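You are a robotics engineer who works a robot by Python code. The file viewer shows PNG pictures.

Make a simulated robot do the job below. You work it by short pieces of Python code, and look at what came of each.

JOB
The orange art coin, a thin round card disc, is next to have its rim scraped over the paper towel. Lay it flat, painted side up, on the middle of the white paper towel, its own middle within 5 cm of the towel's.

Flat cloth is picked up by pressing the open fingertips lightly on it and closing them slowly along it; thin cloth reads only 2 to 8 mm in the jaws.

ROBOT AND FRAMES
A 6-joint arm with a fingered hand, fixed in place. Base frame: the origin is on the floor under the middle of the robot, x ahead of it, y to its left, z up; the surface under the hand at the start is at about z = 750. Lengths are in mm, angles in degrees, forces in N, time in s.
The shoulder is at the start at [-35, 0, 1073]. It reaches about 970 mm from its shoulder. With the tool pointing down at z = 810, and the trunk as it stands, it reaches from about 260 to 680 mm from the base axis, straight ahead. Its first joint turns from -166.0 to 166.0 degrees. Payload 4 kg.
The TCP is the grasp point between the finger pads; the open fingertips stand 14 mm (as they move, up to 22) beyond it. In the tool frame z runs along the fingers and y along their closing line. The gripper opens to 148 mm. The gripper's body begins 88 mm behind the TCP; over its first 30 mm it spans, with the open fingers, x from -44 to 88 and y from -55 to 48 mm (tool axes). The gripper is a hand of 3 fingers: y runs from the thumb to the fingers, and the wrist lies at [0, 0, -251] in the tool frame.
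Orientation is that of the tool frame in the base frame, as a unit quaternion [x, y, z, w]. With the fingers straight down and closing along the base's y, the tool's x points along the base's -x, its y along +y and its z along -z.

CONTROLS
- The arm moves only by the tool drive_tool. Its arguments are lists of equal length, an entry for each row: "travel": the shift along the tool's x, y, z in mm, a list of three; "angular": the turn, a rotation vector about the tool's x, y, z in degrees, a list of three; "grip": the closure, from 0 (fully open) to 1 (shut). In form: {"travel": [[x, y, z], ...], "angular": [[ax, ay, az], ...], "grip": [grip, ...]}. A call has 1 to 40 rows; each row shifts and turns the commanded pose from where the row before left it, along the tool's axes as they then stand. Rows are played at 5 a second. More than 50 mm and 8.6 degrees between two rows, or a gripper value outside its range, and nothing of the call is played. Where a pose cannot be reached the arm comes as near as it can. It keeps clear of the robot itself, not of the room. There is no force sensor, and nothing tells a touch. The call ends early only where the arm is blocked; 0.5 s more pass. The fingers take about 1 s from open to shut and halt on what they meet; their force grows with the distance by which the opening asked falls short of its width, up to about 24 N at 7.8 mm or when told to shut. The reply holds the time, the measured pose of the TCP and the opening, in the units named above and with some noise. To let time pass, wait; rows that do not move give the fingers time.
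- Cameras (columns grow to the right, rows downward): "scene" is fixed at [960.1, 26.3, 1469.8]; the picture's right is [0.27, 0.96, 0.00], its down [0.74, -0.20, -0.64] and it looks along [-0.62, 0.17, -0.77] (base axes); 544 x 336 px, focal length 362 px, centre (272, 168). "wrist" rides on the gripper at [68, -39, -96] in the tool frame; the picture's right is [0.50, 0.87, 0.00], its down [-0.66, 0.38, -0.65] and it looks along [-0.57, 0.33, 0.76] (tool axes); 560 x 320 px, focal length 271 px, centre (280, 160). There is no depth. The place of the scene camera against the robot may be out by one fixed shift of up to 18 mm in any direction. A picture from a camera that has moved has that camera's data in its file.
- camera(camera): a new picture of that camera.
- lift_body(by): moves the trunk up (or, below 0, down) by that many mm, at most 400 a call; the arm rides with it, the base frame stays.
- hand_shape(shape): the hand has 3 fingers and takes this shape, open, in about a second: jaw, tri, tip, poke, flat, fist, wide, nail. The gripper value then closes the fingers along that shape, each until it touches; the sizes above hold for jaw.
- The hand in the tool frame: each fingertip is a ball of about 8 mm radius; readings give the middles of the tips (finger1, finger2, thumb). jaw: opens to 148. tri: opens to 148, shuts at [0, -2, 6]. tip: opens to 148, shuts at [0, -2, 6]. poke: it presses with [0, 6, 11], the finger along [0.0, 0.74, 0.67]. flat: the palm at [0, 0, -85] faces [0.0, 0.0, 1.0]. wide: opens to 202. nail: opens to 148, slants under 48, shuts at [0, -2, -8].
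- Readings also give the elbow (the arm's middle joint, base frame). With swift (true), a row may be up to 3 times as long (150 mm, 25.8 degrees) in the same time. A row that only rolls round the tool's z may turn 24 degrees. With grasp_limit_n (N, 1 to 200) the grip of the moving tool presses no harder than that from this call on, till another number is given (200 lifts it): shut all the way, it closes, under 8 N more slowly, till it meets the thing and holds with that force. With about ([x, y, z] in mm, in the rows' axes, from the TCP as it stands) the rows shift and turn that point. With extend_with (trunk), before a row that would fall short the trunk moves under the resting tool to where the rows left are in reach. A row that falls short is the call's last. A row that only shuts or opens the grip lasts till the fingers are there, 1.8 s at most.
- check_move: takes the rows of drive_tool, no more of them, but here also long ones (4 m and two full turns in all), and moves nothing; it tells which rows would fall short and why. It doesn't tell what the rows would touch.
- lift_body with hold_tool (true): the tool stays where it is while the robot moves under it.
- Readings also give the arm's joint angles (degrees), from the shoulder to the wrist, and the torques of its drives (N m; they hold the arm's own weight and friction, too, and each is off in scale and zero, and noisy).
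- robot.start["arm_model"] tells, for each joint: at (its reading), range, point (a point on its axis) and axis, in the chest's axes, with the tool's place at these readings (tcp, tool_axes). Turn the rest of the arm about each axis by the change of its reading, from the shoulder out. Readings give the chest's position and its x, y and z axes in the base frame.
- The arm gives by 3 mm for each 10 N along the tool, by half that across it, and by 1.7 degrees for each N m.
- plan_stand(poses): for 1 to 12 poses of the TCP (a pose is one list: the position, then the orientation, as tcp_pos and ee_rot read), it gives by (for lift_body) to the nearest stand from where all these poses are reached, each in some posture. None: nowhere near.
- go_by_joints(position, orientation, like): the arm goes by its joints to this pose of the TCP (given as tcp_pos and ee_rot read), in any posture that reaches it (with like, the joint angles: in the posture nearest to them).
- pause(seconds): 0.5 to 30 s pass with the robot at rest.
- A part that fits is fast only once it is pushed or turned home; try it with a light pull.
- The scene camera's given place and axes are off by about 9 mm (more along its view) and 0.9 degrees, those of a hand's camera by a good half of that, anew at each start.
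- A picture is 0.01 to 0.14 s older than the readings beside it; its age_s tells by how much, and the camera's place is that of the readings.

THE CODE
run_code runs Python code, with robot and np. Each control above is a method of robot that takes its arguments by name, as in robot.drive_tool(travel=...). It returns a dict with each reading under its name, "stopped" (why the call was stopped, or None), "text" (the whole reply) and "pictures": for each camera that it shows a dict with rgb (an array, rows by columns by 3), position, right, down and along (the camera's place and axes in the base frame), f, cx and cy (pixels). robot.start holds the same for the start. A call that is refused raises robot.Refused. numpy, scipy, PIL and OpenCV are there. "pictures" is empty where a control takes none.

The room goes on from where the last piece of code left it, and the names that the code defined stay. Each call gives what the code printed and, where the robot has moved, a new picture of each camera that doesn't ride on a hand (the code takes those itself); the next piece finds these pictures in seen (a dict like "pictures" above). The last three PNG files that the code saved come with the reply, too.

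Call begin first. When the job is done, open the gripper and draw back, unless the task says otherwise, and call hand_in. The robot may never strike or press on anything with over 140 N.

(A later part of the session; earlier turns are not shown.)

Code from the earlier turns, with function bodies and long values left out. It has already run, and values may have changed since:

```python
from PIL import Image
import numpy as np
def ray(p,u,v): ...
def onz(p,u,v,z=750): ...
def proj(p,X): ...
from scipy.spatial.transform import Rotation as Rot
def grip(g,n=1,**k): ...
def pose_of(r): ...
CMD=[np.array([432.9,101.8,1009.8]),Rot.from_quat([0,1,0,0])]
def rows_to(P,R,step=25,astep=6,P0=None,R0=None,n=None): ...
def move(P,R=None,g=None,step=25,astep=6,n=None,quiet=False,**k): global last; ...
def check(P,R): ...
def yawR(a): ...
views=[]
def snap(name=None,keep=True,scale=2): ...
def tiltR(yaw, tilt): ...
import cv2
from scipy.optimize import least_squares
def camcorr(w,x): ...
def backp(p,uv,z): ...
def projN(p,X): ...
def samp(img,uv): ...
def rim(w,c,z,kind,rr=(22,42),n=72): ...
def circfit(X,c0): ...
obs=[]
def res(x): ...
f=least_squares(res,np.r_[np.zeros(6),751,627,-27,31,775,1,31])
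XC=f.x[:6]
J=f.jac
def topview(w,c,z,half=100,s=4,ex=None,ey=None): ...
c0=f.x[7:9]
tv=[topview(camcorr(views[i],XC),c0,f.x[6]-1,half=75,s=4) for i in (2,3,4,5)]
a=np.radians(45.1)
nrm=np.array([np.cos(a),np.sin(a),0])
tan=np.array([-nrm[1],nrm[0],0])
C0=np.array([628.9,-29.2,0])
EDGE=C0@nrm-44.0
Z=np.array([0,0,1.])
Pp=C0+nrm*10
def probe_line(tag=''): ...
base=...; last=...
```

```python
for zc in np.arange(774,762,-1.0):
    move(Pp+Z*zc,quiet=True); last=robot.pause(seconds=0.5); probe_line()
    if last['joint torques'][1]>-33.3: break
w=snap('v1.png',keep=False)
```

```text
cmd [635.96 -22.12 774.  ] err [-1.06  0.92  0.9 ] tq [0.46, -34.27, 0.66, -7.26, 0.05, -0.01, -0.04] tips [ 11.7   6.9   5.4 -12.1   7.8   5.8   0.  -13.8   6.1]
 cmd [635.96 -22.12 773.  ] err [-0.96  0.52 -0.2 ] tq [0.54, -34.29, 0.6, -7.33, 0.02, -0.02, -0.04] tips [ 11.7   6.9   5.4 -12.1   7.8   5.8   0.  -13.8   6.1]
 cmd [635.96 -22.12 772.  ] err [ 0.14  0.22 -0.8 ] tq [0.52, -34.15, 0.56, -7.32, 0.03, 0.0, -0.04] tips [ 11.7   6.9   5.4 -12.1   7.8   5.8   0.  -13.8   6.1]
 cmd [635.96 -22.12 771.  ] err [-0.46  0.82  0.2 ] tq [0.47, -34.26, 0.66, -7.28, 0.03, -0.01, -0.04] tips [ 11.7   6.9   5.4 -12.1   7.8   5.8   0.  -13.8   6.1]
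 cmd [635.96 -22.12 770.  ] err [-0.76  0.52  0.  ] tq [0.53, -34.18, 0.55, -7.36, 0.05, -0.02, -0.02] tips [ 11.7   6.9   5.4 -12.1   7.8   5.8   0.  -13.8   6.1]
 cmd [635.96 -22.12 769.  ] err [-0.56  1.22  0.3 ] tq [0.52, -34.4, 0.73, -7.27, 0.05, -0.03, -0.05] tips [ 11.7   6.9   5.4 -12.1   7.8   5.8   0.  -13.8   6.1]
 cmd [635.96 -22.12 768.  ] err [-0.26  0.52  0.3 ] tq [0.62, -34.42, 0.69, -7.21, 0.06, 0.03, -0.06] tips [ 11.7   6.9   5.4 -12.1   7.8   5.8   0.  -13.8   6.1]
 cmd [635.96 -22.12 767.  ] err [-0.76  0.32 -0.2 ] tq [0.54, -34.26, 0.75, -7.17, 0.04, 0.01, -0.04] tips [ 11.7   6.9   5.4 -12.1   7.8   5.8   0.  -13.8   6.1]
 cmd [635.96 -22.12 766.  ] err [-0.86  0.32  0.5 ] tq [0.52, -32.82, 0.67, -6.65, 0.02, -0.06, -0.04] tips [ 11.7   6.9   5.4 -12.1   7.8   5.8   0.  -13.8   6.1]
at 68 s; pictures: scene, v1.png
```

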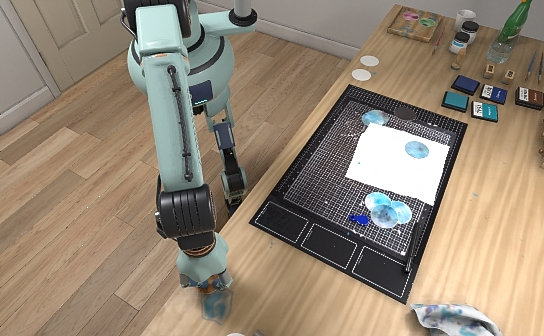

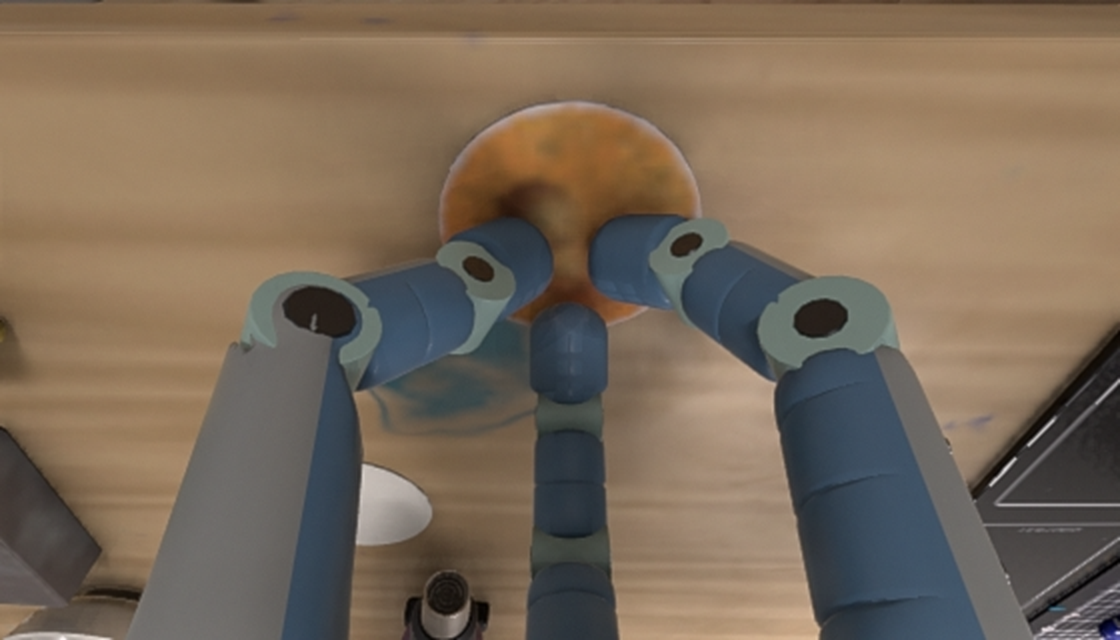

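```python
ZC=752.5
def coin_now(w,c,z=ZC,arc=None):
    wc=camcorr(w,XC); c=np.array(c[:2],float)
    for it in range(3):
        uv=rim(wc,c,z,'o',(20,42) if it==0 else (26,36))
        X=backp(wc,uv,z)
        if arc is not None:
            k=((X[:,:2]-c)@nrm[:2])<arc; X=X[k]
        f=least_squares(lambda q:np.hypot(X[:,0]-q[0],X[:,1]-q[1])-30.9,c,loss='cauchy',f_scale=0.4); c=f.x
    return np.r_[c,0],len(X),np.median(abs(f.fun))
move(Pp+Z*765.6,quiet=True)
move(Pp-nrm*12+Z*765.6,step=2);last=robot.pause(seconds=0.5); probe_line()
w=snap('v1.png',keep=False)
c,n,e=coin_now(w,C0-nrm*12,arc=0);print(c,n,e,'inside edge',c@nrm-EDGE)
```

```text
at [627.  -30.3 766.7] err [-0.49  0.32  1.1 ] ang [ 0.13 -0.1  -0.07] open 12.9 q [2.6, 56.9, 0.0, 58.8, 0.7, 54.6, -108.0]
 cmd [627.49 -30.62 765.6 ] err [-0.69  0.22  1.1 ] tq [0.95, -31.75, 0.53, -6.21, -0.05, 0.09, -0.08] tips [ 11.7   6.9   5.4 -12.1   7.8   5.8  -0.1 -13.9   4.8]
[612.23 -32.53   0.  ] 13 1.4391581145399286 inside edge 29.873663849295156
at 71 s; pictures: scene, v1.png
```

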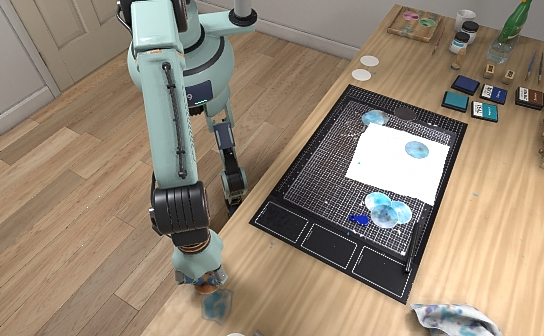

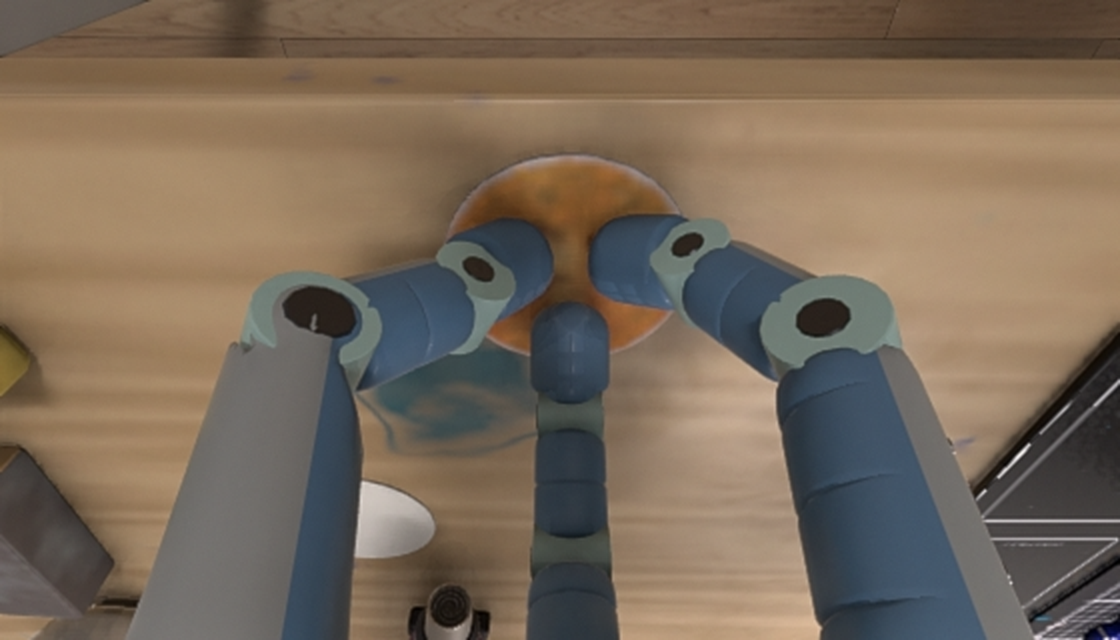

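```python
AM=robot.start['arm_model']
def fk(r,q=None):
    q=np.array(r['joint angles'] if q is None else q)
    Cp=np.array(r['chest position']);CA=np.array(r['chest axes']).T
    R=np.eye(3);t=np.zeros(3);pts=[];axs=[]
    for i in range(7):
        p0=np.array(AM['point'][i]);a0=np.array(AM['axis'][i])
        pts.append(Cp+CA@(R@p0+t));axs.append(CA@R@a0)
        if np.linalg.norm(a0)>0:
            Ri=Rot.from_rotvec(a0/np.linalg.norm(a0)*np.radians(q[i]-AM['at'][i])).as_matrix()
            t=t+R@(p0-Ri@p0);R=R@Ri
    return Cp+CA@(R@np.array(AM['tcp'])+t),CA@R@np.array(AM['tool_axes']).T,np.array(pts),np.array(axs)
def tq(n=4):
    global last
    o=[]
    for i in range(n):
        last=robot.pause(seconds=0.5);o.append(last['joint torques'])
    return np.mean(o,0)
def force(dt,off=14):
    P,R,pts,axs=fk(last);X=P+R[:,2]*off
    J=np.cross(axs,X-pts)/1000
    wgt=1/np.array([0.05,0.1,1e6,0.06,0.02,0.02,0.02])
    return np.linalg.lstsq(J*wgt[:,None],-dt*wgt,rcond=None)[0]
t1=tq()
print(fk(last)[0],last['tcp_pos'])
move(CMD[0]+Z*3,step=1); t0=tq()
F=force(t1-t0);print(t1-t0,'F on hand',F,'along n',F@nrm)
move(CMD[0]-nrm*20+Z*35,g=0.5,step=10);last=robot.pause(seconds=1)
w=snap('v1.png',keep=False)
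c,n,e=coin_now(w,C0);print(c,n,e,'inside edge',c@nrm-EDGE)
```

```text
[627.84 -29.82 767.96] [626.5, -30.5, 767.0]
at [626.8 -29.9 766.5] err [-0.69  0.72 -2.1 ] ang [ 0.    0.   -0.07] open 13.1 q [2.6, 56.9, 0.0, 58.6, 0.6, 54.9, -107.9]
[-0.03  2.82 -0.06  1.32  0.   -0.    0.  ] F on hand [ 0.   -0.01  4.28] along n -0.0026584985257563877
at [611.8 -44.  803.1] err [-1.57  0.78 -0.5 ] ang [ 0.    0.   -0.07] open 74.1 q [4.0, 50.9, 0.0, 64.8, 0.9, 54.6, -109.4]
[629.96 -29.03   0.  ] 70 0.10225886429606845 inside edge 44.866876058276034
at 78 s; pictures: scene, v1.png
```

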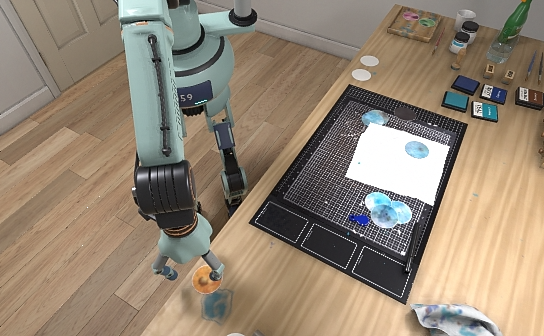

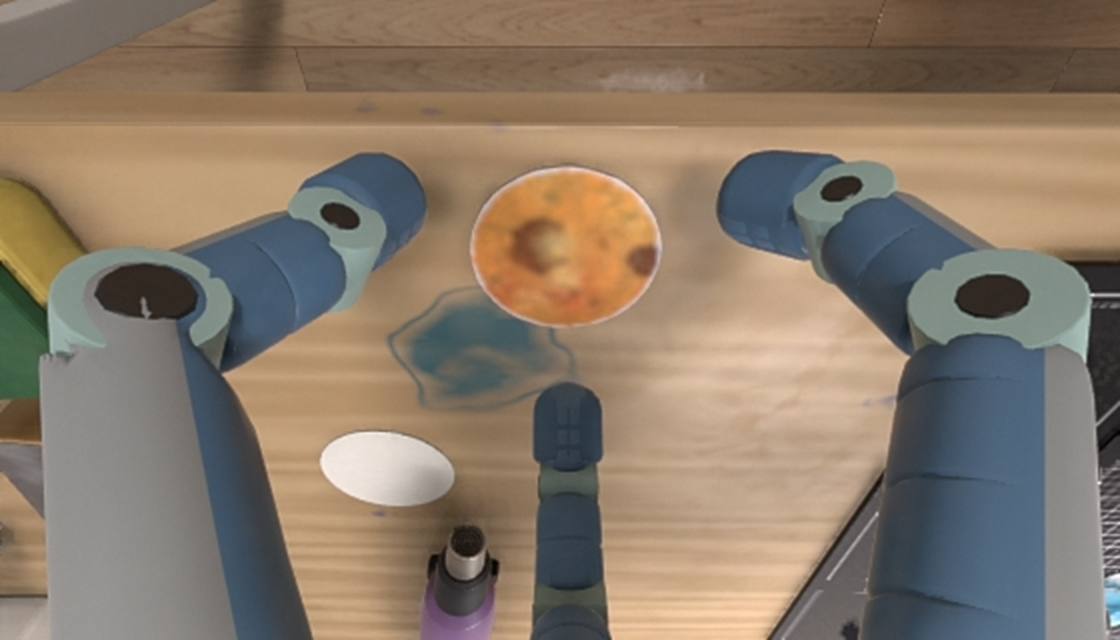

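```python
C0=np.array([629.2,-29.1,0])
Pb=C0+nrm*49
move(Pb+Z*800,g=0.88,step=15); robot.pause(seconds=1)
move(Pb+Z*770,step=8)
t0=tq(3)
for zc in np.arange(767,761,-0.5):
    move(Pb+Z*zc,quiet=True); F=force(tq(2)-t0); print(zc,last['tcp_pos'],F)
    if F[2]>1.0: break
print(last['fingertips'])
w=snap('v1.png',keep=False)
```

```text
at [662.    6.7 800.4] err [-1.79  1.09  0.4 ] ang [0.   0.   0.06] open 16.6 q [-0.5, 61.4, 0.0, 43.0, -0.1, 66.0, -104.5]
at [662.8   5.6 769.9] err [-0.99 -0.01 -0.1 ] ang [0.1  0.13 0.06] open 18.5 q [-0.4, 64.6, 0.0, 41.6, 0.0, 64.2, -104.6]
767.0 [664.4, 6.1, 766.8] [ 0.09 -0.04  0.03]
766.5 [662.4, 5.9, 765.9] [ 0.11  0.02 -0.15]
766.0 [662.4, 5.9, 765.9] [ 0.11 -0.03  0.23]
765.5 [662.8, 4.8, 764.8] [0.07 0.01 0.14]
765.0 [662.8, 4.8, 764.8] [ 0.07 -0.11  0.03]
764.5 [662.8, 4.7, 764.4] [ 0.34 -0.45  2.27]
[[13.8, 8.2, 5.9], [-14.9, 7.9, 6.0], [-0.2, -16.7, 5.6]]
at 91 s; pictures: scene, v1.png
```

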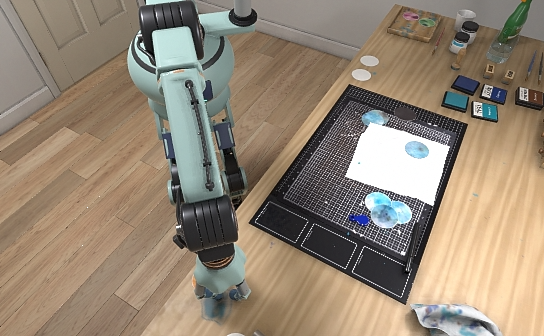

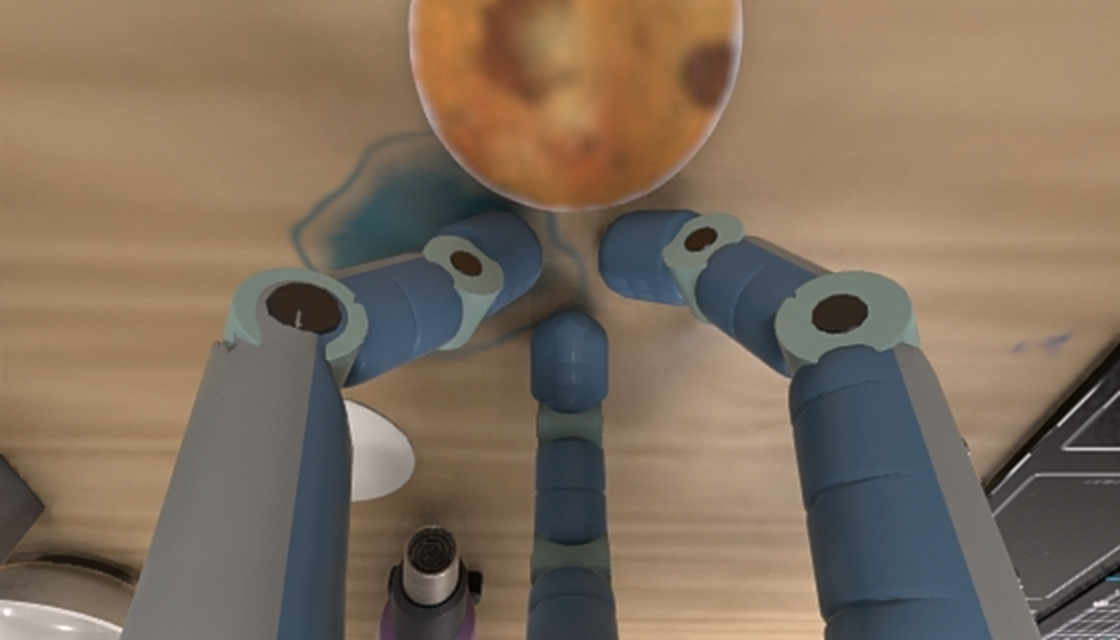

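```python
move(Pb-nrm*20+Z*764.5,step=1.5);print(force(np.array(last['joint torques'])-t0));last=robot.pause(seconds=0.5)
w=snap('v1.png',keep=False)
tvw=topview(camcorr(w,XC),C0,ZC,half=75,s=5)
Image.fromarray(tvw).save('tv.png')
for d in (0,12):
    c,n,e=coin_now(w,C0-nrm*d);print(c,n,e,'inside edge',c@nrm-EDGE)
```

```text
at [651.1  -7.9 764.5] err [1.43 0.66 0.  ] ang [0.   0.   0.06] open 19.0 q [0.7, 61.6, 0.0, 48.8, 0.2, 59.8, -105.8]
[0.43 1.12 3.82]
[620.05 -38.38   0.  ] 36 0.1300616095856153 inside edge 31.250048434288487
[620.06 -38.39   0.  ] 36 0.10462819275921653 inside edge 31.248028472725366
at 95 s; pictures: scene, v1.png, tv.png
```

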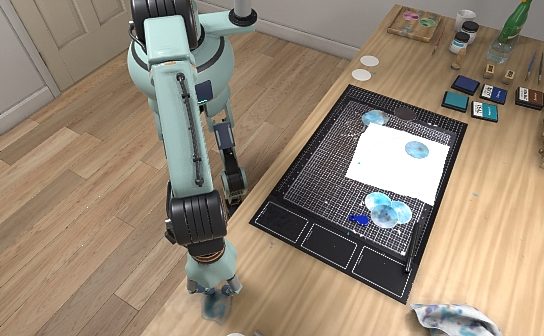

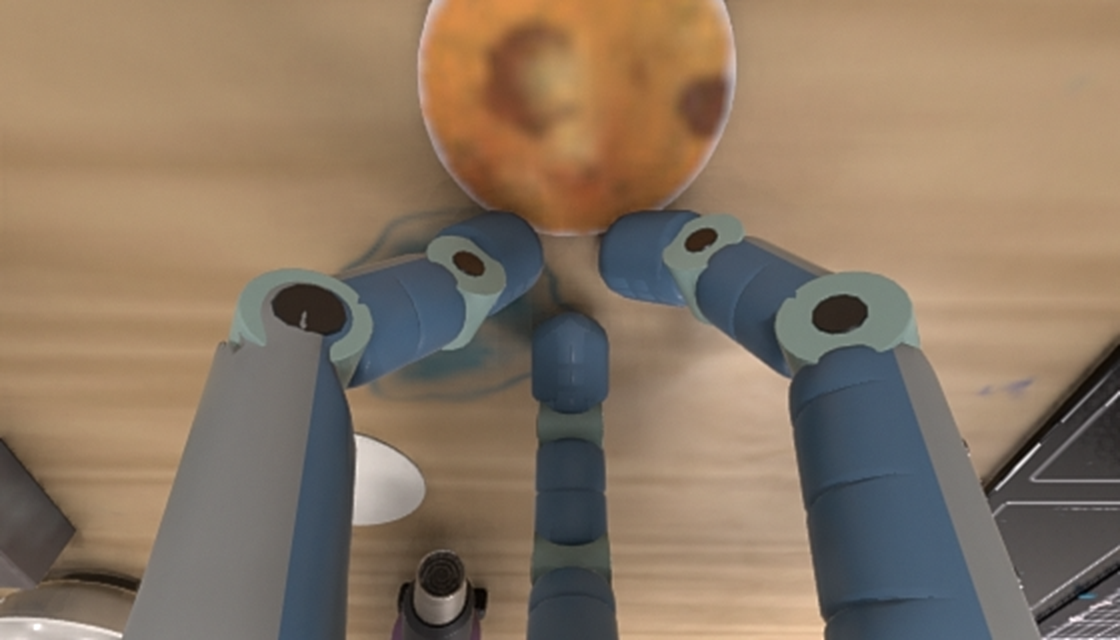

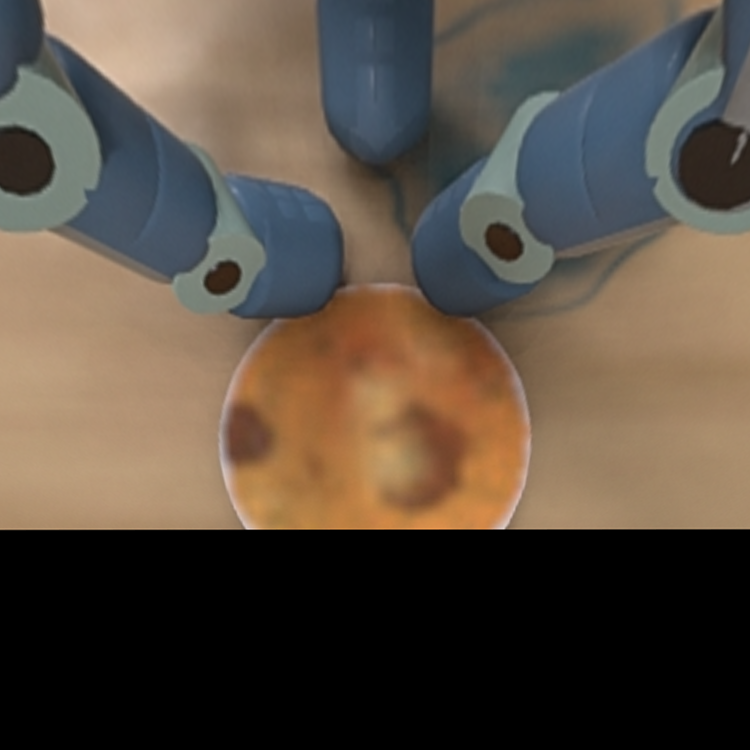

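```python
def sideR(head,phi,thumb_up=True):
    h=np.array([np.cos(np.radians(head)),np.sin(np.radians(head)),0]);c,s=np.cos(np.radians(phi)),np.sin(np.radians(phi))
    z=h*c-Z*s; y=-(Z*c+h*s)
    if not thumb_up: y=-y
    return Rot.from_matrix(np.c_[np.cross(y,z),y,z])
def ik(P,R,q0,r=None):
    r=last if r is None else r
    idx=[0,1,3,4,5,6];rg=np.array(AM['range'])[idx]
    def f(x):
        q=np.zeros(7);q[idx]=x;p_,R_,_,_=fk(r,q)
        return np.r_[p_-P,300*Rot.from_matrix(R_@R.as_matrix().T).as_rotvec()]
    s=least_squares(f,np.clip(np.array(q0,float)[idx],rg[:,0]+1,rg[:,1]-1),bounds=(rg[:,0],rg[:,1]))
    q=np.zeros(7);q[idx]=s.x
    return q,np.linalg.norm(s.fun)
Pg=C0-nrm*56+Z*752
for phi in (0,10,20,30):
    for back in (0,60):
        q,e=ik(Pg-nrm*back,sideR(45,phi),[20,50,0,100,60,-50,50]);print(phi,back,q,round(e,1))
        q,e=ik(Pg-nrm*back,sideR(45,phi),[20,50,0,100,100,50,50]);print(phi,back,q,round(e,1))
for phi in (30,45,60):
    q,e=ik(np.array([420,485,770]),sideR(45,phi),[-45,50,0,90,10,20,100]);print(phi,q,round(e,1))
    q,e=ik(np.array([420,485,770]),sideR(75,phi),[-45,50,0,90,60,20,100]);print(phi,q,round(e,1))
print(robot.plan_stand(poses=[list(Pg)+list(sideR(45,10).as_quat()),[420,485,770]+list(sideR(45,45).as_quat())])['text'])
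```

```text
0 0 [ 26.47  75.64   0.    79.44 109.3   88.72  16.73] 0.0
0 0 [ 26.47  75.64   0.    79.44 109.3   88.72  16.73] 0.0
0 60 [ 32.52  75.41   0.    82.56 103.73  91.85  14.65] 0.0
0 60 [ 32.52  75.41   0.    82.56 103.73  91.85  14.65] 0.0
10 0 [ 26.43  69.21   0.    85.25 106.29  78.96  17.64] 0.0
10 0 [ 26.43  69.21   0.    85.25 106.29  78.96  17.64] 0.0
10 60 [ 32.55  68.94   0.    88.38 101.07  82.06  15.42] 0.0
10 60 [ 32.55  68.94   0.    88.38 101.07  82.06  15.42] 0.0
20 0 [ 25.64  63.28   0.    89.38 103.14  68.7   20.31] 0.0
20 0 [ 25.64  63.28   0.    89.38 103.14  68.7   20.31] 0.0
20 60 [31.77 62.87  0.   92.76 98.49 71.88 17.75] 0.0
20 60 [31.77 62.87  0.   92.76 98.49 71.88 17.75] 0.0
30 0 [24.12 58.04  0.   91.83 98.86 58.21 25.17] 0.0
30 0 [24.12 58.04  0.   91.83 98.86 58.21 25.17] 0.0
30 60 [30.21 57.38  0.   95.67 95.13 61.49 21.93] 0.0
30 60 [30.21 57.38  0.   95.67 95.13 61.49 21.93] 0.0
30 [-45.44  53.41   0.   108.78   4.58 -49.3  171.04] 0.0
30 [-33.09  53.93   0.   101.34 130.52  44.64  10.4 ] 0.0
45 [-46.16  48.41   0.   104.07  12.98 -25.06 163.78] 0.0
45 [-36.51  49.35   0.    98.   116.56  24.48  27.73] 0.0
60 [-46.59  47.55   0.    94.23 101.06  -6.81  76.35] 0.0
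60 [-40.22  48.54   0.    89.88  49.75  14.57  97.06] 0.0
by: 0.0
at 95 s; pictures: scene
```

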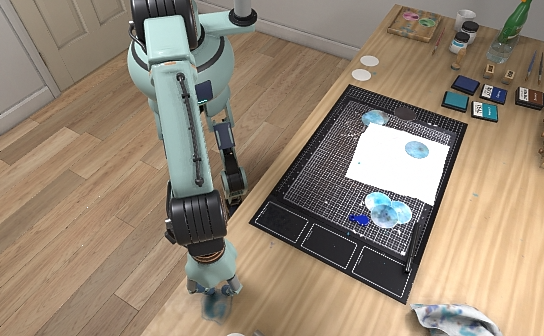

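```python
move(Pb-nrm*34+Z*764.6,step=1.5);last=robot.pause(seconds=0.5)
w=snap(keep=False);c,n,e=coin_now(w,C0-nrm*27);print(c,n,e,'inside edge',c@nrm-EDGE)
d=min(c@nrm-EDGE-9,9)
move(CMD[0]-nrm*d,step=1.0);last=robot.pause(seconds=0.5)
w=snap(keep=False);c,n,e=coin_now(w,c-nrm*d);print(c,n,e,'inside edge',c@nrm-EDGE)
Ppush=CMD[0].copy()
move(CMD[0]+nrm*5+Z*1,step=1.5)
move(CMD[0]+Z*35,step=8)
move(C0-nrm*55+Z*805,g=0.3,step=12);last=robot.pause(seconds=1)
w=snap('v1.png',keep=False);c,n,e=coin_now(w,c);print(c,n,e,'inside edge',c@nrm-EDGE)
Image.fromarray(topview(camcorr(w,XC),c,ZC-1,half=50,s=8)).save('tv.png')
```

```text
at [638.9 -18.2 764.1] err [-0.89  0.27 -0.5 ] ang [0.11 0.01 0.06] open 19.2 q [1.6, 59.4, 0.0, 53.7, 0.4, 57.2, -106.8]
[609.29 -47.82   0.  ] 36 0.21208306483897665 inside edge 16.968641953810902
at [634.7 -24.1 764.7] err [0.54 0.02 0.1 ] ang [0.   0.   0.06] open 18.5 q [2.1, 58.3, 0.0, 56.1, 0.5, 55.9, -107.3]
[603.86 -53.43   0.  ] 36 0.2499998789204323 inside edge 9.164488412989556
at [636.4 -19.2 765.1] err [-1.29  1.38 -0.5 ] ang [0.   0.   0.06] open 18.6 q [1.7, 59.0, 0.0, 54.4, 0.4, 56.9, -106.9]
at [636.6 -21.  799.6] err [-1.09 -0.42 -1.  ] ang [0.   0.   0.06] open 18.6 q [1.8, 55.6, 0.0, 55.5, 0.4, 59.2, -106.9]
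at [590.  -67.4 804.2] err [-0.38  0.66 -0.8 ] ang [0.   0.   0.06] open 100.2 q [6.3, 47.6, 0.0, 71.8, 1.4, 50.9, -112.1]
[603.34 -53.61   0.  ] 69 0.19417438448672186 inside edge 8.661821591668684
at 105 s; pictures: scene, v1.png, tv.png
```

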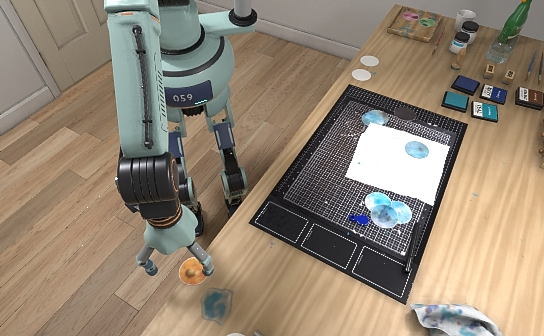

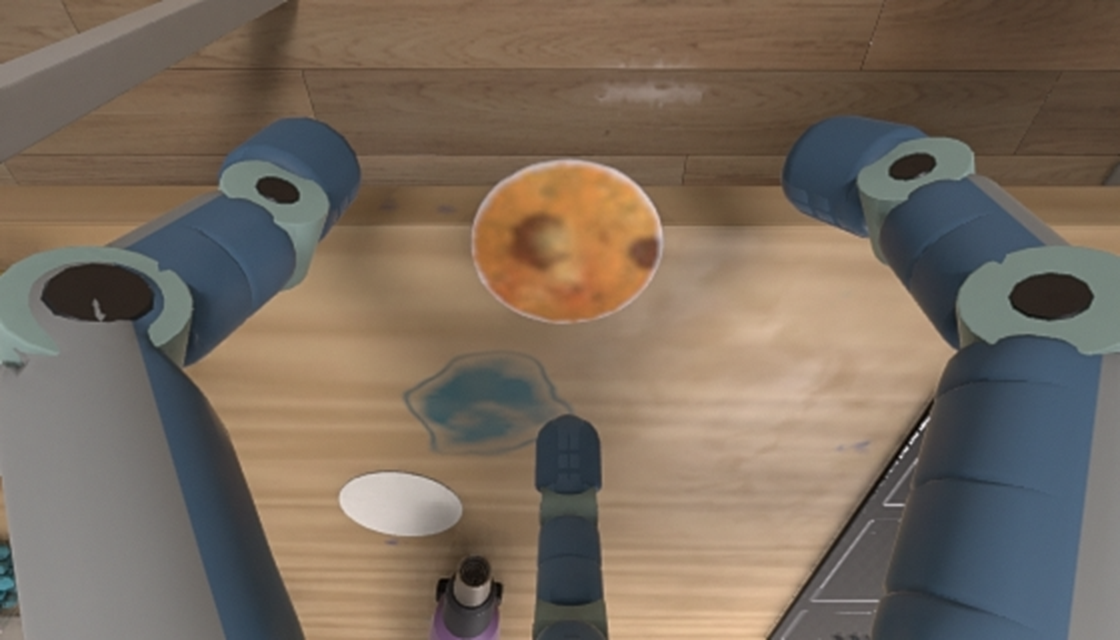

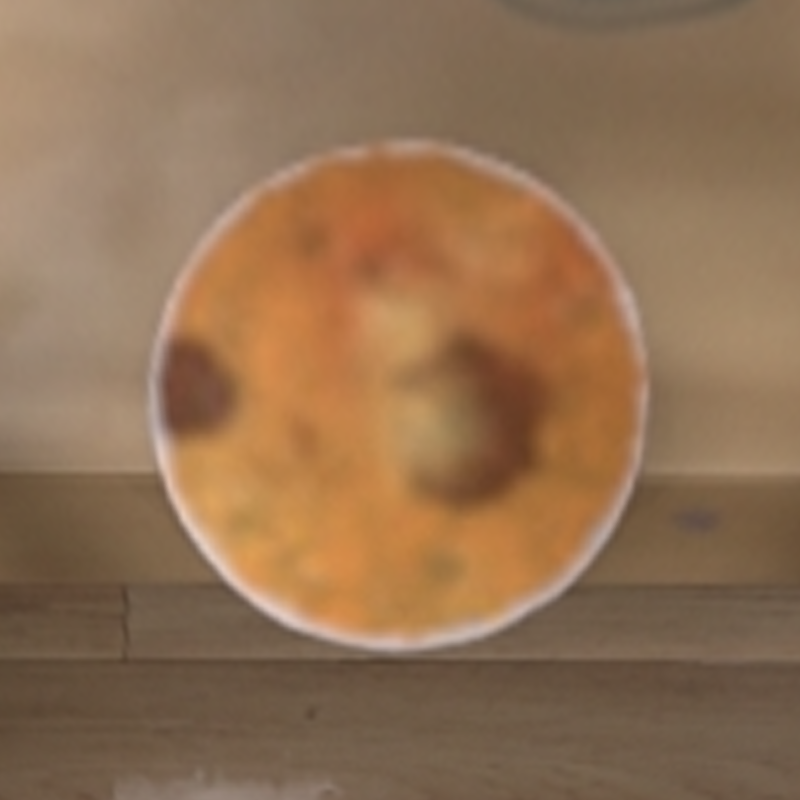

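```python
C1=c.copy()
move(CMD[0]+Z*100,g=0.0)
tviews=[]
for P,R in [([470,200,930],yawR(15)),([390,430,900],yawR(15)),([420,470,850],yawR(-25)),([400,480,850],yawR(60))]:
    t=check(P,R)
    if not t.startswith('every'): print(t); continue
    move(P,R); last=robot.pause(seconds=0.6); tviews.append(snap(keep=False))
ims=[t['rgb'] for t in tviews]
while len(ims)<4: ims.append(ims[0]*0)
Image.fromarray(np.vstack([np.hstack(ims[0:2]),np.hstack(ims[2:4])])).save('m.png')
tv=[topview(camcorr(t,XC),[430,510],754,half=180,s=2) for t in tviews[1:]]
Image.fromarray(np.hstack(tv)).save('tv.png')
```

```text
at [589.3 -66.8 905.1] err [-1.08  1.26  0.1 ] ang [0.   0.   0.06] open 148.2 q [6.4, 39.2, 0.0, 70.3, 1.2, 60.8, -111.9]
at [468.9 200.6 929.3] err [-1.1  0.6 -0.7] ang [-0.11 -0.01  0.06] open 148.2 q [-22.8, 25.7, 0.0, 92.6, -4.8, 52.9, -79.6]
at [389.1 429.6 900.4] err [-0.9 -0.4  0.4] ang [-0.11 -0.01  0.06] open 148.2 q [-46.8, 38.8, 0.0, 77.6, -8.4, 57.3, -54.0]
at [419.2 469.  850.6] err [-0.8 -1.   0.6] ang [-0.11  0.02 -0.07] open 148.2 q [-46.7, 50.8, 0.0, 62.6, -8.1, 60.3, -14.7]
at [398.7 481.5 850.9] err [-1.3  1.5  0.9] ang [0.  0.  0.1] open 148.2 q [-48.7, 49.9, 0.0, 65.0, -8.4, 58.9, -97.5]
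at 119 s; pictures: scene, m.png
```

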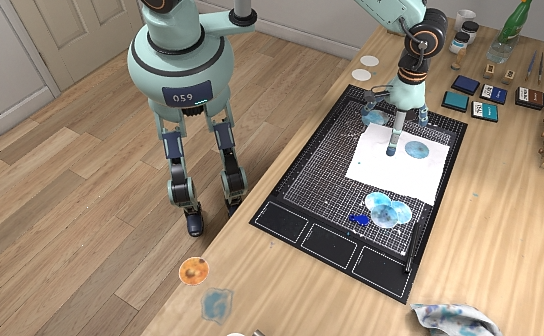

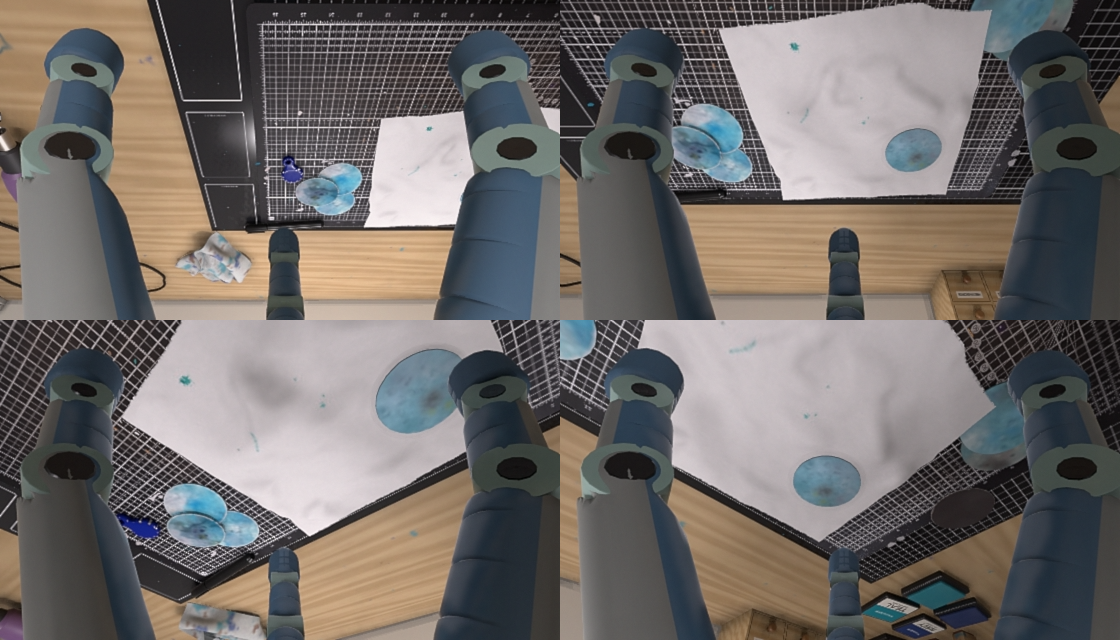

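```python
def tri(lst):
    A=np.zeros((3,3));b=np.zeros(3)
    for w,(u,v) in lst:
        o,d=ray(camcorr(w,XC),u,v);M=np.eye(3)-np.outer(d,d);A+=M;b+=M@o
    return np.linalg.solve(A,b)
def spot(w,u,v,r=6):
    im=w['rgb'][v-r:v+r+1,u-r:u+r+1].astype(float);s=np.clip(im[...,1]-im[...,0]+3-np.median(im[...,1]-im[...,0])-8,0,None)
    yy,xx=np.mgrid[-r:r+1,-r:r+1];return (u+0.5+(s*xx).sum()/s.sum(),v+0.5+(s*yy).sum()/s.sum())
T=tviews
print('spot',tri([(T[0],spot(T[0],429,128)),(T[1],spot(T[1],235,46)),(T[2],spot(T[2],185,60))]))
print('spot2',tri([(T[1],spot(T[1],304,122,4)),(T[2],spot(T[2],323,85,4)),(T[3],spot(T[3],247,96,4))]))
wc=camcorr(T[1],XC)
cs=backp(wc,np.array([[160,29],[432,11],[387,194],[224,199.5]]),754);print(cs,cs.mean(0))
print('blue',backp(wc,np.array([[353.5,149.5]]),756))
Image.fromarray(topview(wc,[430,510],754,half=170,s=3)).save('tv2.png')
```

```text
spot [420.12 400.1  757.11]
spot2 [428.63 499.86 759.47]
[[453.94 347.88 754.  ]
 [286.31 495.52 754.  ]
 [427.07 667.72 754.  ]
 [592.4  520.23 754.  ]] [439.93 507.84 754.  ]
blue [[413.63 569.69 756.  ]]
at 119 s; pictures: tv2.png
```

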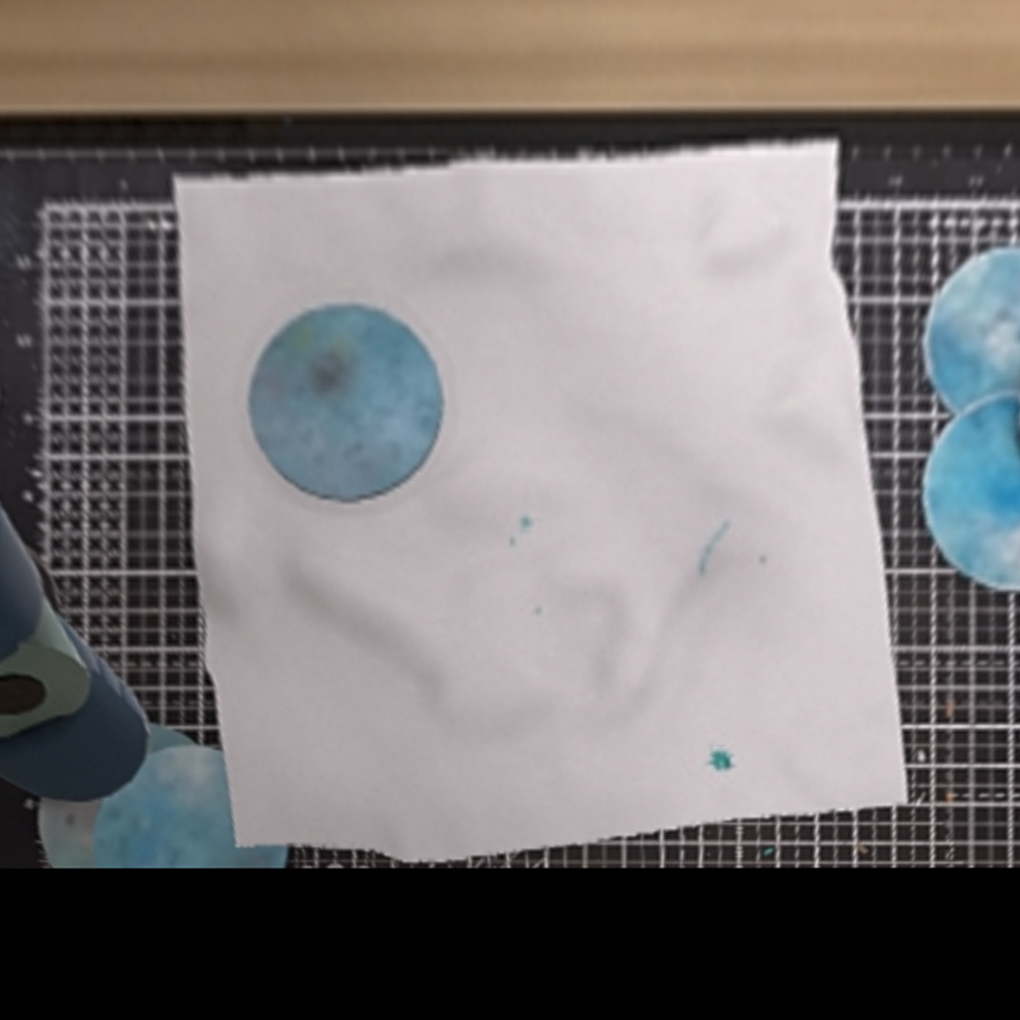

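```python
Pt=np.array([441,488,0.])
move(Pt+Z*820,yawR(15),g=0.88);robot.pause(seconds=1)
move(Pt+Z*780,step=8)
t0=tq(3)
for zc in np.arange(777,763,-0.75):
    move(Pt+Z*zc,quiet=True); F=force(tq(2)-t0); print(zc,last['tcp_pos'],F)
    if F[2]>0.8: break
w=snap('v1.png')
move(Pt+Z*800,step=6)
```

```text
at [439.3 489.1 819.7] err [-1.7  1.1 -0.3] ang [0.11 0.01 0.17] open 32.0 q [-46.2, 58.5, 0.0, 51.8, -7.8, 63.0, -55.8]
at [439.5 489.1 779.9] err [-1.5  1.1 -0.1] ang [0.11 0.01 0.17] open 17.2 q [-45.8, 62.1, 0.0, 51.4, -8.0, 59.8, -55.8]
777.0 [441.1, 489.7, 777.9] [ 0.09 -0.05 -0.23]
776.25 [439.6, 488.2, 776.3] [ 0.13 -0.05  0.02]
775.5 [439.6, 488.2, 776.3] [ 0.1  -0.05  0.07]
774.75 [439.4, 488.3, 776.2] [ 0.06 -0.   -0.11]
774.0 [439.6, 488.5, 773.2] [-0.01 -0.02 -0.08]
773.25 [439.8, 488.2, 773.4] [0.12 0.02 0.63]
772.5 [439.8, 488.2, 773.3] [ 0.05 -0.15  0.56]
771.75 [439.8, 488.1, 773.1] [ 0.39 -0.25  2.67]
at [440.3 489.3 800.4] err [-0.7  1.3  0.4] ang [0.11 0.01 0.17] open 17.9 q [-46.0, 60.3, 0.0, 51.7, -7.9, 61.3, -55.8]
at 138 s; pictures: scene, v1.png
```

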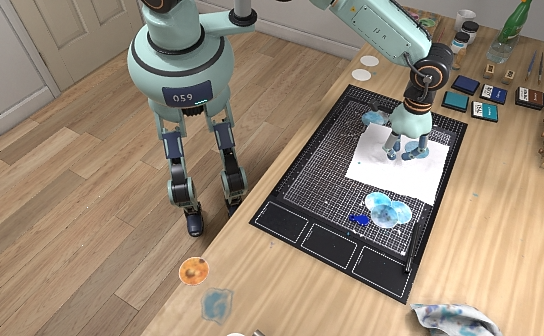

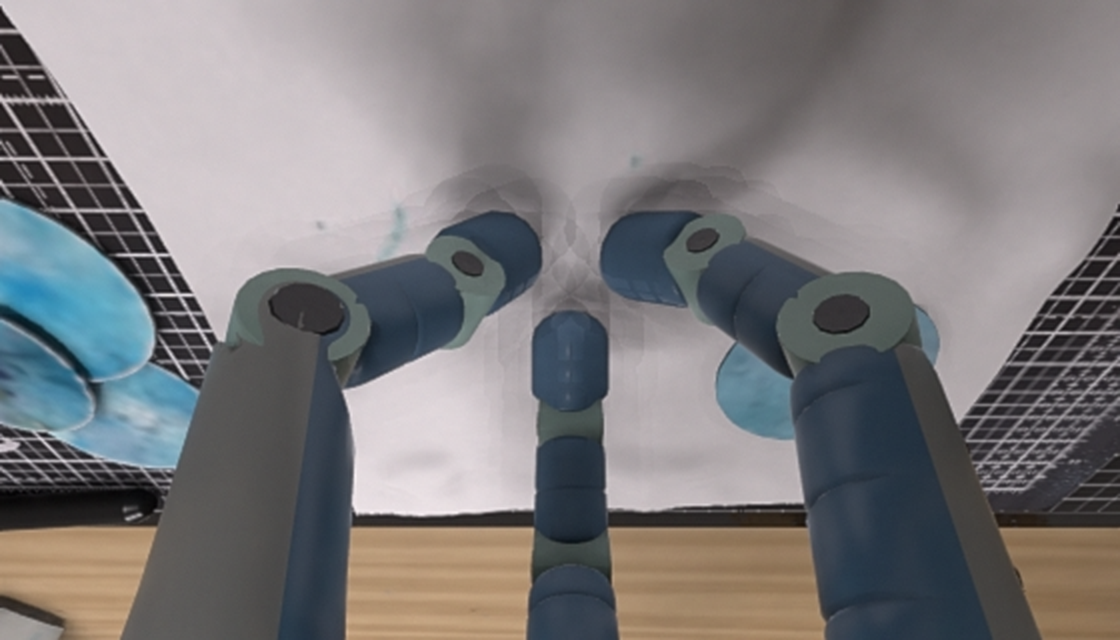

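```python
ZT=758.5
move(Pt+Z*920,g=0.8)
move([470,150,930]);move([490,-160,920])
for yw in (-65,-145,-225):
    print(check(CMD[0],yawR(yw))[:60]); move(CMD[0],yawR(yw),astep=8)
print(np.degrees((sideR(45.1,90)*CMD[1].inv()).magnitude()))
Ppre=C1-nrm*130
print(check(Ppre+Z*860,sideR(45.1,45)))
```

```text
at [439.3 486.7 919.1] err [-1.7 -1.3 -0.9] ang [0.11 0.01 0.17] open 29.6 q [-47.2, 51.4, 0.0, 49.4, -7.4, 72.5, -56.2]
at [469.9 149.7 929. ] err [-0.1 -0.3 -1. ] ang [0.23 0.03 0.17] open 29.6 q [-17.2, 23.3, 0.0, 96.5, -3.4, 50.9, -86.1]
at [ 491.4 -159.1  918.1] err [ 1.4  0.9 -1.9] ang [0.34 0.04 0.06] open 29.6 q [17.8, 27.3, 0.0, 91.2, 4.1, 52.4, -125.3]
every row is in reach
fingertips at the last pose, as now be
at [ 490.9 -158.6  918.5] err [ 0.9  1.4 -1.5] ang [0.   0.   0.16] open 29.6 q [17.6, 27.2, 0.0, 91.4, 3.7, 52.2, -44.9]
every row is in reach
fingertips at the last pose, as now be
at [ 490.7 -159.5  917.5] err [ 0.7  0.5 -2.5] ang [ 0.04  0.25 -0.09] open 29.6 q [17.6, 27.3, 0.0, 91.2, 3.6, 52.6, 35.4]
every row is in reach
fingertips at the last pose, as now be
at [ 490.8 -159.5  917.3] err [ 0.8  0.5 -2.7] ang [0.15 0.06 0.23] open 29.6 q [17.7, 27.3, 0.0, 91.3, 4.0, 52.5, 114.9]
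0.10000000000000066
every row is in reach
fingertips at the last pose, as now bent (base frame): [[525.0, -162.0, 847.0], [497.0, -134.0, 847.0], [527.0, -131.0, 871.0]]
at 154 s; pictures: scene
```

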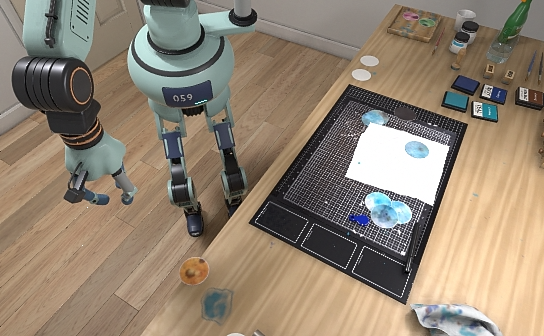

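```python
move(Ppre+Z*860,sideR(45.1,45))
print(check(Ppre+Z*790,sideR(45.1,0)))
move(Ppre+Z*790,sideR(45.1,0),astep=5)
print(check(Ppre+nrm*30+Z*748,sideR(45.1,0)))
move(Ppre+nrm*30+Z*748,step=12); last=robot.pause(seconds=0.6); print(last['text'])
w=snap('v1.png',keep=False)
```

```text
at [ 512.6 -147.2  859.6] err [ 1.03 -1.5  -0.4 ] ang [-0.02  0.15  0.02] open 29.6 q [32.8, 36.5, 0.0, 104.1, 75.0, 51.2, 42.1]
every row is in reach
fingertips at the last pose, as now bent (base frame): [[531.0, -155.0, 778.0], [503.0, -127.0, 778.0], [516.0, -141.0, 812.0]]
at [ 511.2 -144.8  788.3] err [-0.37  0.9  -1.7 ] ang [0.29 0.06 0.36] open 29.6 q [38.0, 70.3, 0.0, 88.5, 98.1, 94.2, 14.3]
every row is in reach
fingertips at the last pose, as now bent (base frame): [[552.0, -133.0, 736.0], [524.0, -106.0, 736.0], [538.0, -119.0, 770.0]]
at [ 533.1 -123.5  745.9] err [ 0.35  0.95 -2.1 ] ang [0.21 0.09 0.33] open 29.6 q [34.4, 76.2, 0.0, 82.3, 101.6, 92.8, 14.4]
time: 159.8
tcp_pos: [533.0, -123.4, 746.0]
ee_rot: [-0.654, 0.27, -0.267, 0.655]
opening: 29.6
shape: jaw
fingertips: [[19.9, 11.7, 6.1], [-19.3, 11.4, 6.6], [0.4, -22.7, 6.4]]
joint angles: [34.4, 76.2, 0.0, 82.4, 101.6, 92.8, 14.4]
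joint torques: [2.82, -30.75, 0.58, -2.7, 0.24, 1.19, -0.06]
elbow: [277.8, -211.0, 1070.4]
trunk travel left (down, up): [-225.0, 92.0]
chest position: [-63.6, -0.0, 1078.3]
chest axes: [[0.9857, 0.0, -0.1686], [0.0, 1.0, 0.0], [0.1686, 0.0, 0.9857]]
at 160 s; pictures: scene, v1.png
```

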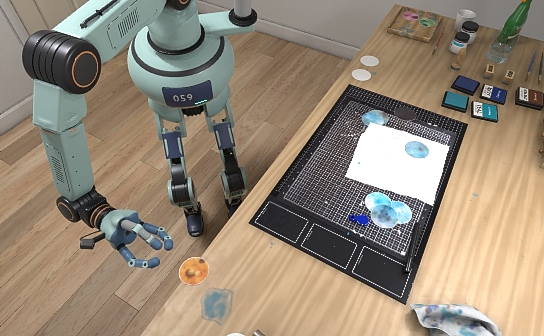

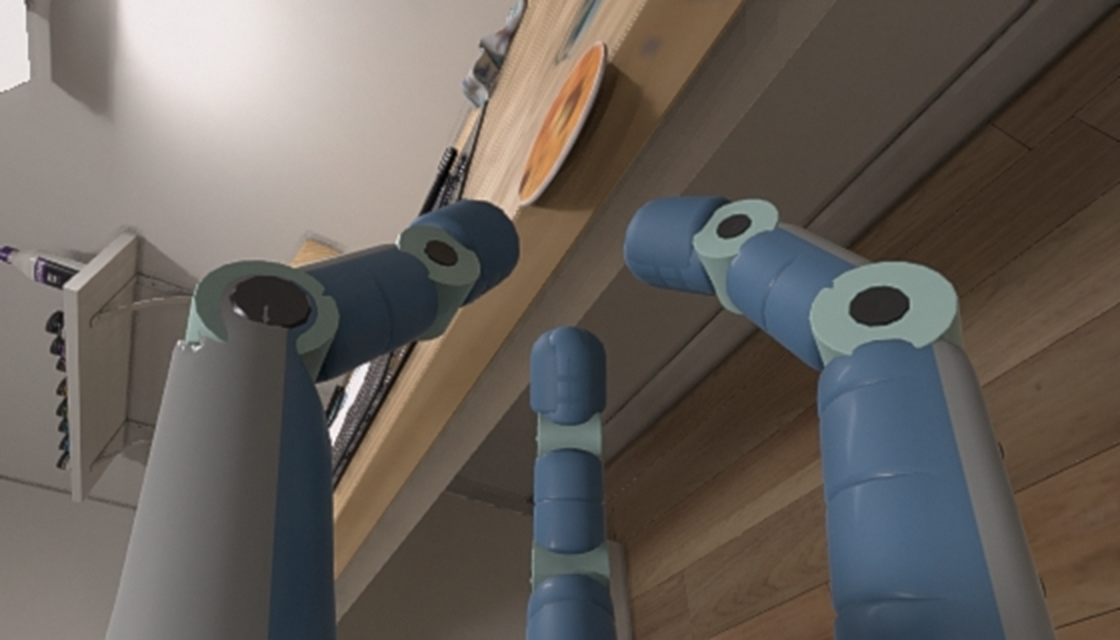

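```python
def overlay(w,name,c=None,z=ZC,s=3,extra=None):
    wc=camcorr(w,XC);im=cv2.resize(w['rgb'],None,fx=s,fy=s,interpolation=cv2.INTER_CUBIC)
    c=C1 if c is None else c
    a=np.linspace(0,2*np.pi,40,endpoint=False)
    for u,v in projN(wc,np.c_[c[0]+31.5*np.cos(a),c[1]+31.5*np.sin(a),a*0+z])*s: cv2.circle(im,(int(u),int(v)),1,(0,255,0),-1)
    e0=C1-nrm*(C1@nrm-EDGE)
    for u,v in projN(wc,np.array([e0+tan*t+Z*750.5 for t in range(-80,200,8)]))*s: cv2.circle(im,(int(u),int(v)),1,(255,0,0),-1)
    P,R=w['tcp']
    for t in last['fingertips']:
        X=P+R.apply(t);u,v=projN(wc,X)[0]*s;rr=8/((X-wc['position'])@wc['along'])*wc['f']*s
        cv2.circle(im,(int(u),int(v)),int(rr),(255,255,0),1)
    Image.fromarray(im).save(name)
CMD[0]=CMD[0]+np.array([0.3,0.9,-2.0])  # follow the measured offset
move(C1-nrm*55+Z*747,step=8); last=robot.pause(seconds=0.6)
w=snap(keep=False);overlay(w,'o.png')
```

```text
at [565.1 -91.6 747.7] err [0.59 0.97 0.7 ] ang [0.17 0.19 0.44] open 29.6 q [29.8, 76.1, 0.0, 80.4, 105.8, 90.6, 16.0]
at 162 s; pictures: scene, o.png
```

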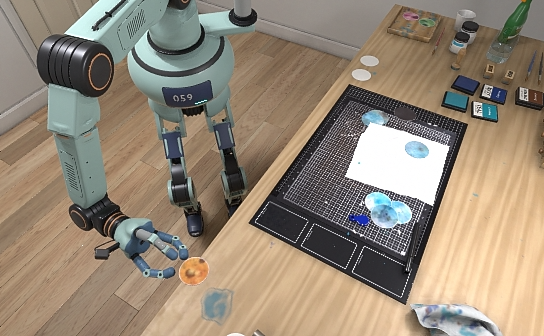

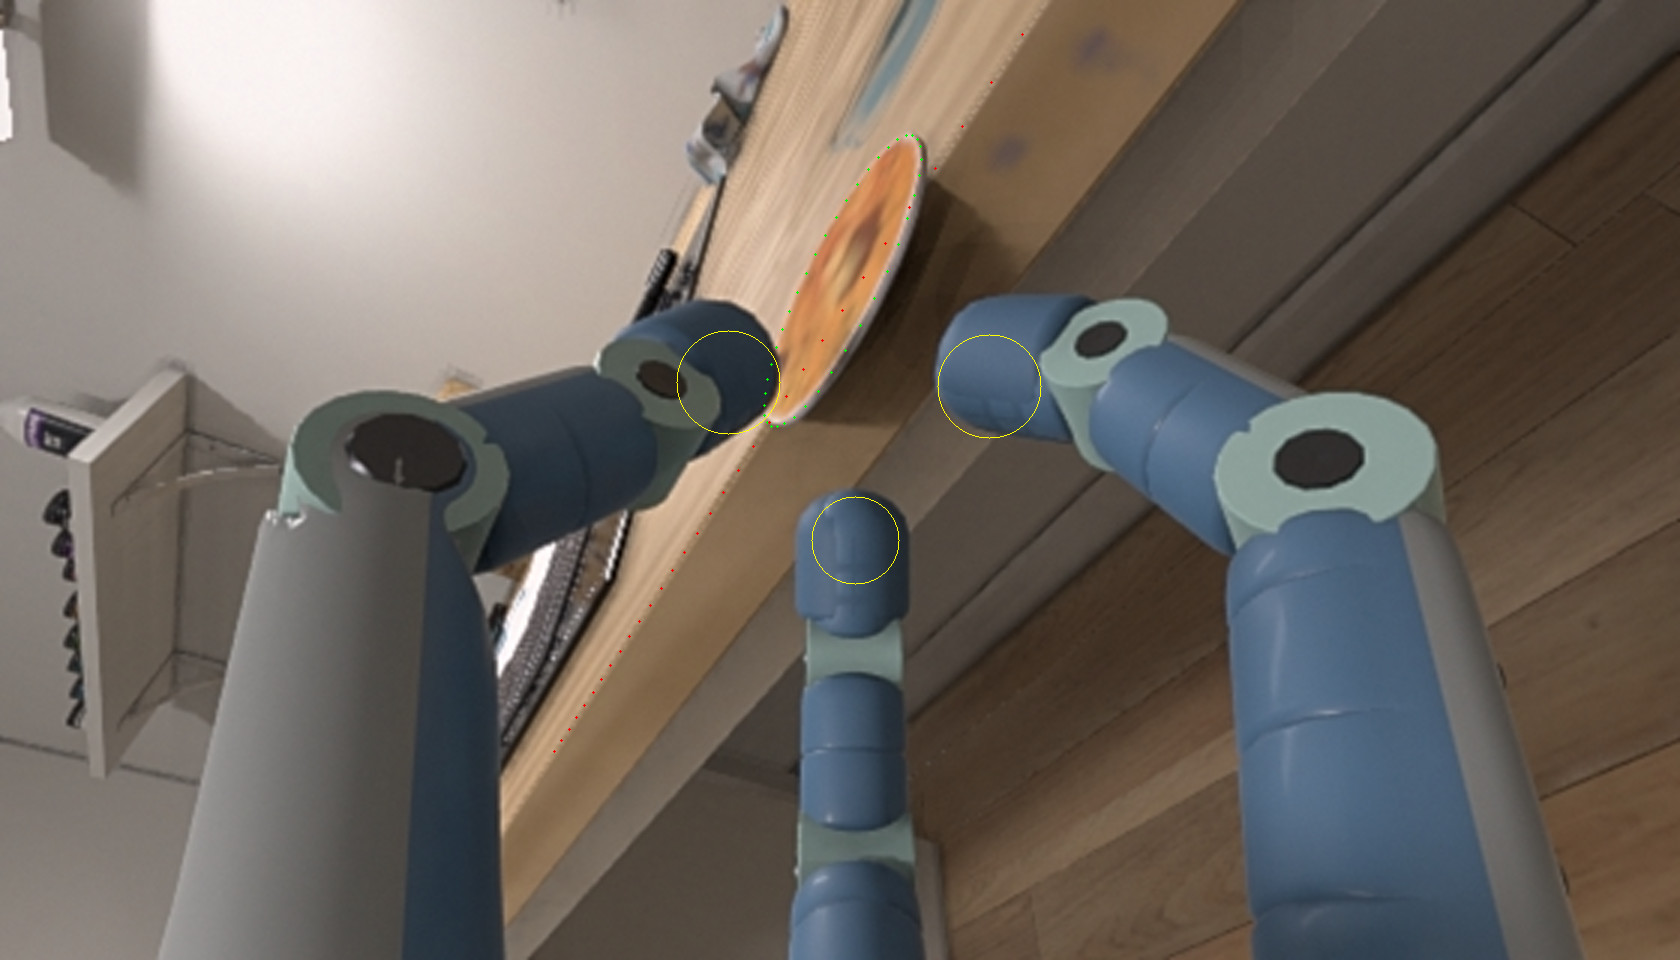

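```python
E0=C1-nrm*(C1@nrm-EDGE)
move(E0-nrm*23+Z*746.5,step=4)
t0=tq(3)
for d in np.arange(21,13,-1.0):
    move(E0-nrm*d+Z*746.5,quiet=True); F=force(tq(2)-t0); print(d,np.array(last['tcp_pos'])@nrm-EDGE,last['tcp_pos'][2],F,F@nrm)
    if F@nrm<-0.6: break
w=snap(keep=False);overlay(w,'o.png')
```

```text
at [581.4 -76.  748.4] err [0.41 0.04 1.9 ] ang [0.17 0.19 0.29] open 29.6 q [27.5, 76.2, 0.0, 79.2, 108.0, 89.4, 16.7]
21.0 -19.140713571282163 748.0 [ 0.15  0.13 -0.1 ] 0.20111229349598309
20.0 -19.004475791238235 746.5 [-0.03 -0.06 -0.04] -0.06853572259478335
19.0 -17.72748946969739 748.0 [ 0.07  0.01 -0.05] 0.05782357883317952
18.0 -17.72748946969739 748.0 [-0.17 -0.04 -0.04] -0.1507308499270133
17.0 -16.52824827965736 748.2 [ 0.14  0.13 -0.06] 0.1849957876906493
16.0 -15.466725829888958 746.0 [ 0.09  0.17 -0.08] 0.1851090106412177
15.0 -15.749814938274142 747.0 [-1.63 -2.19 -0.66] -2.7052738498771816
at 176 s; pictures: scene, o.png
```

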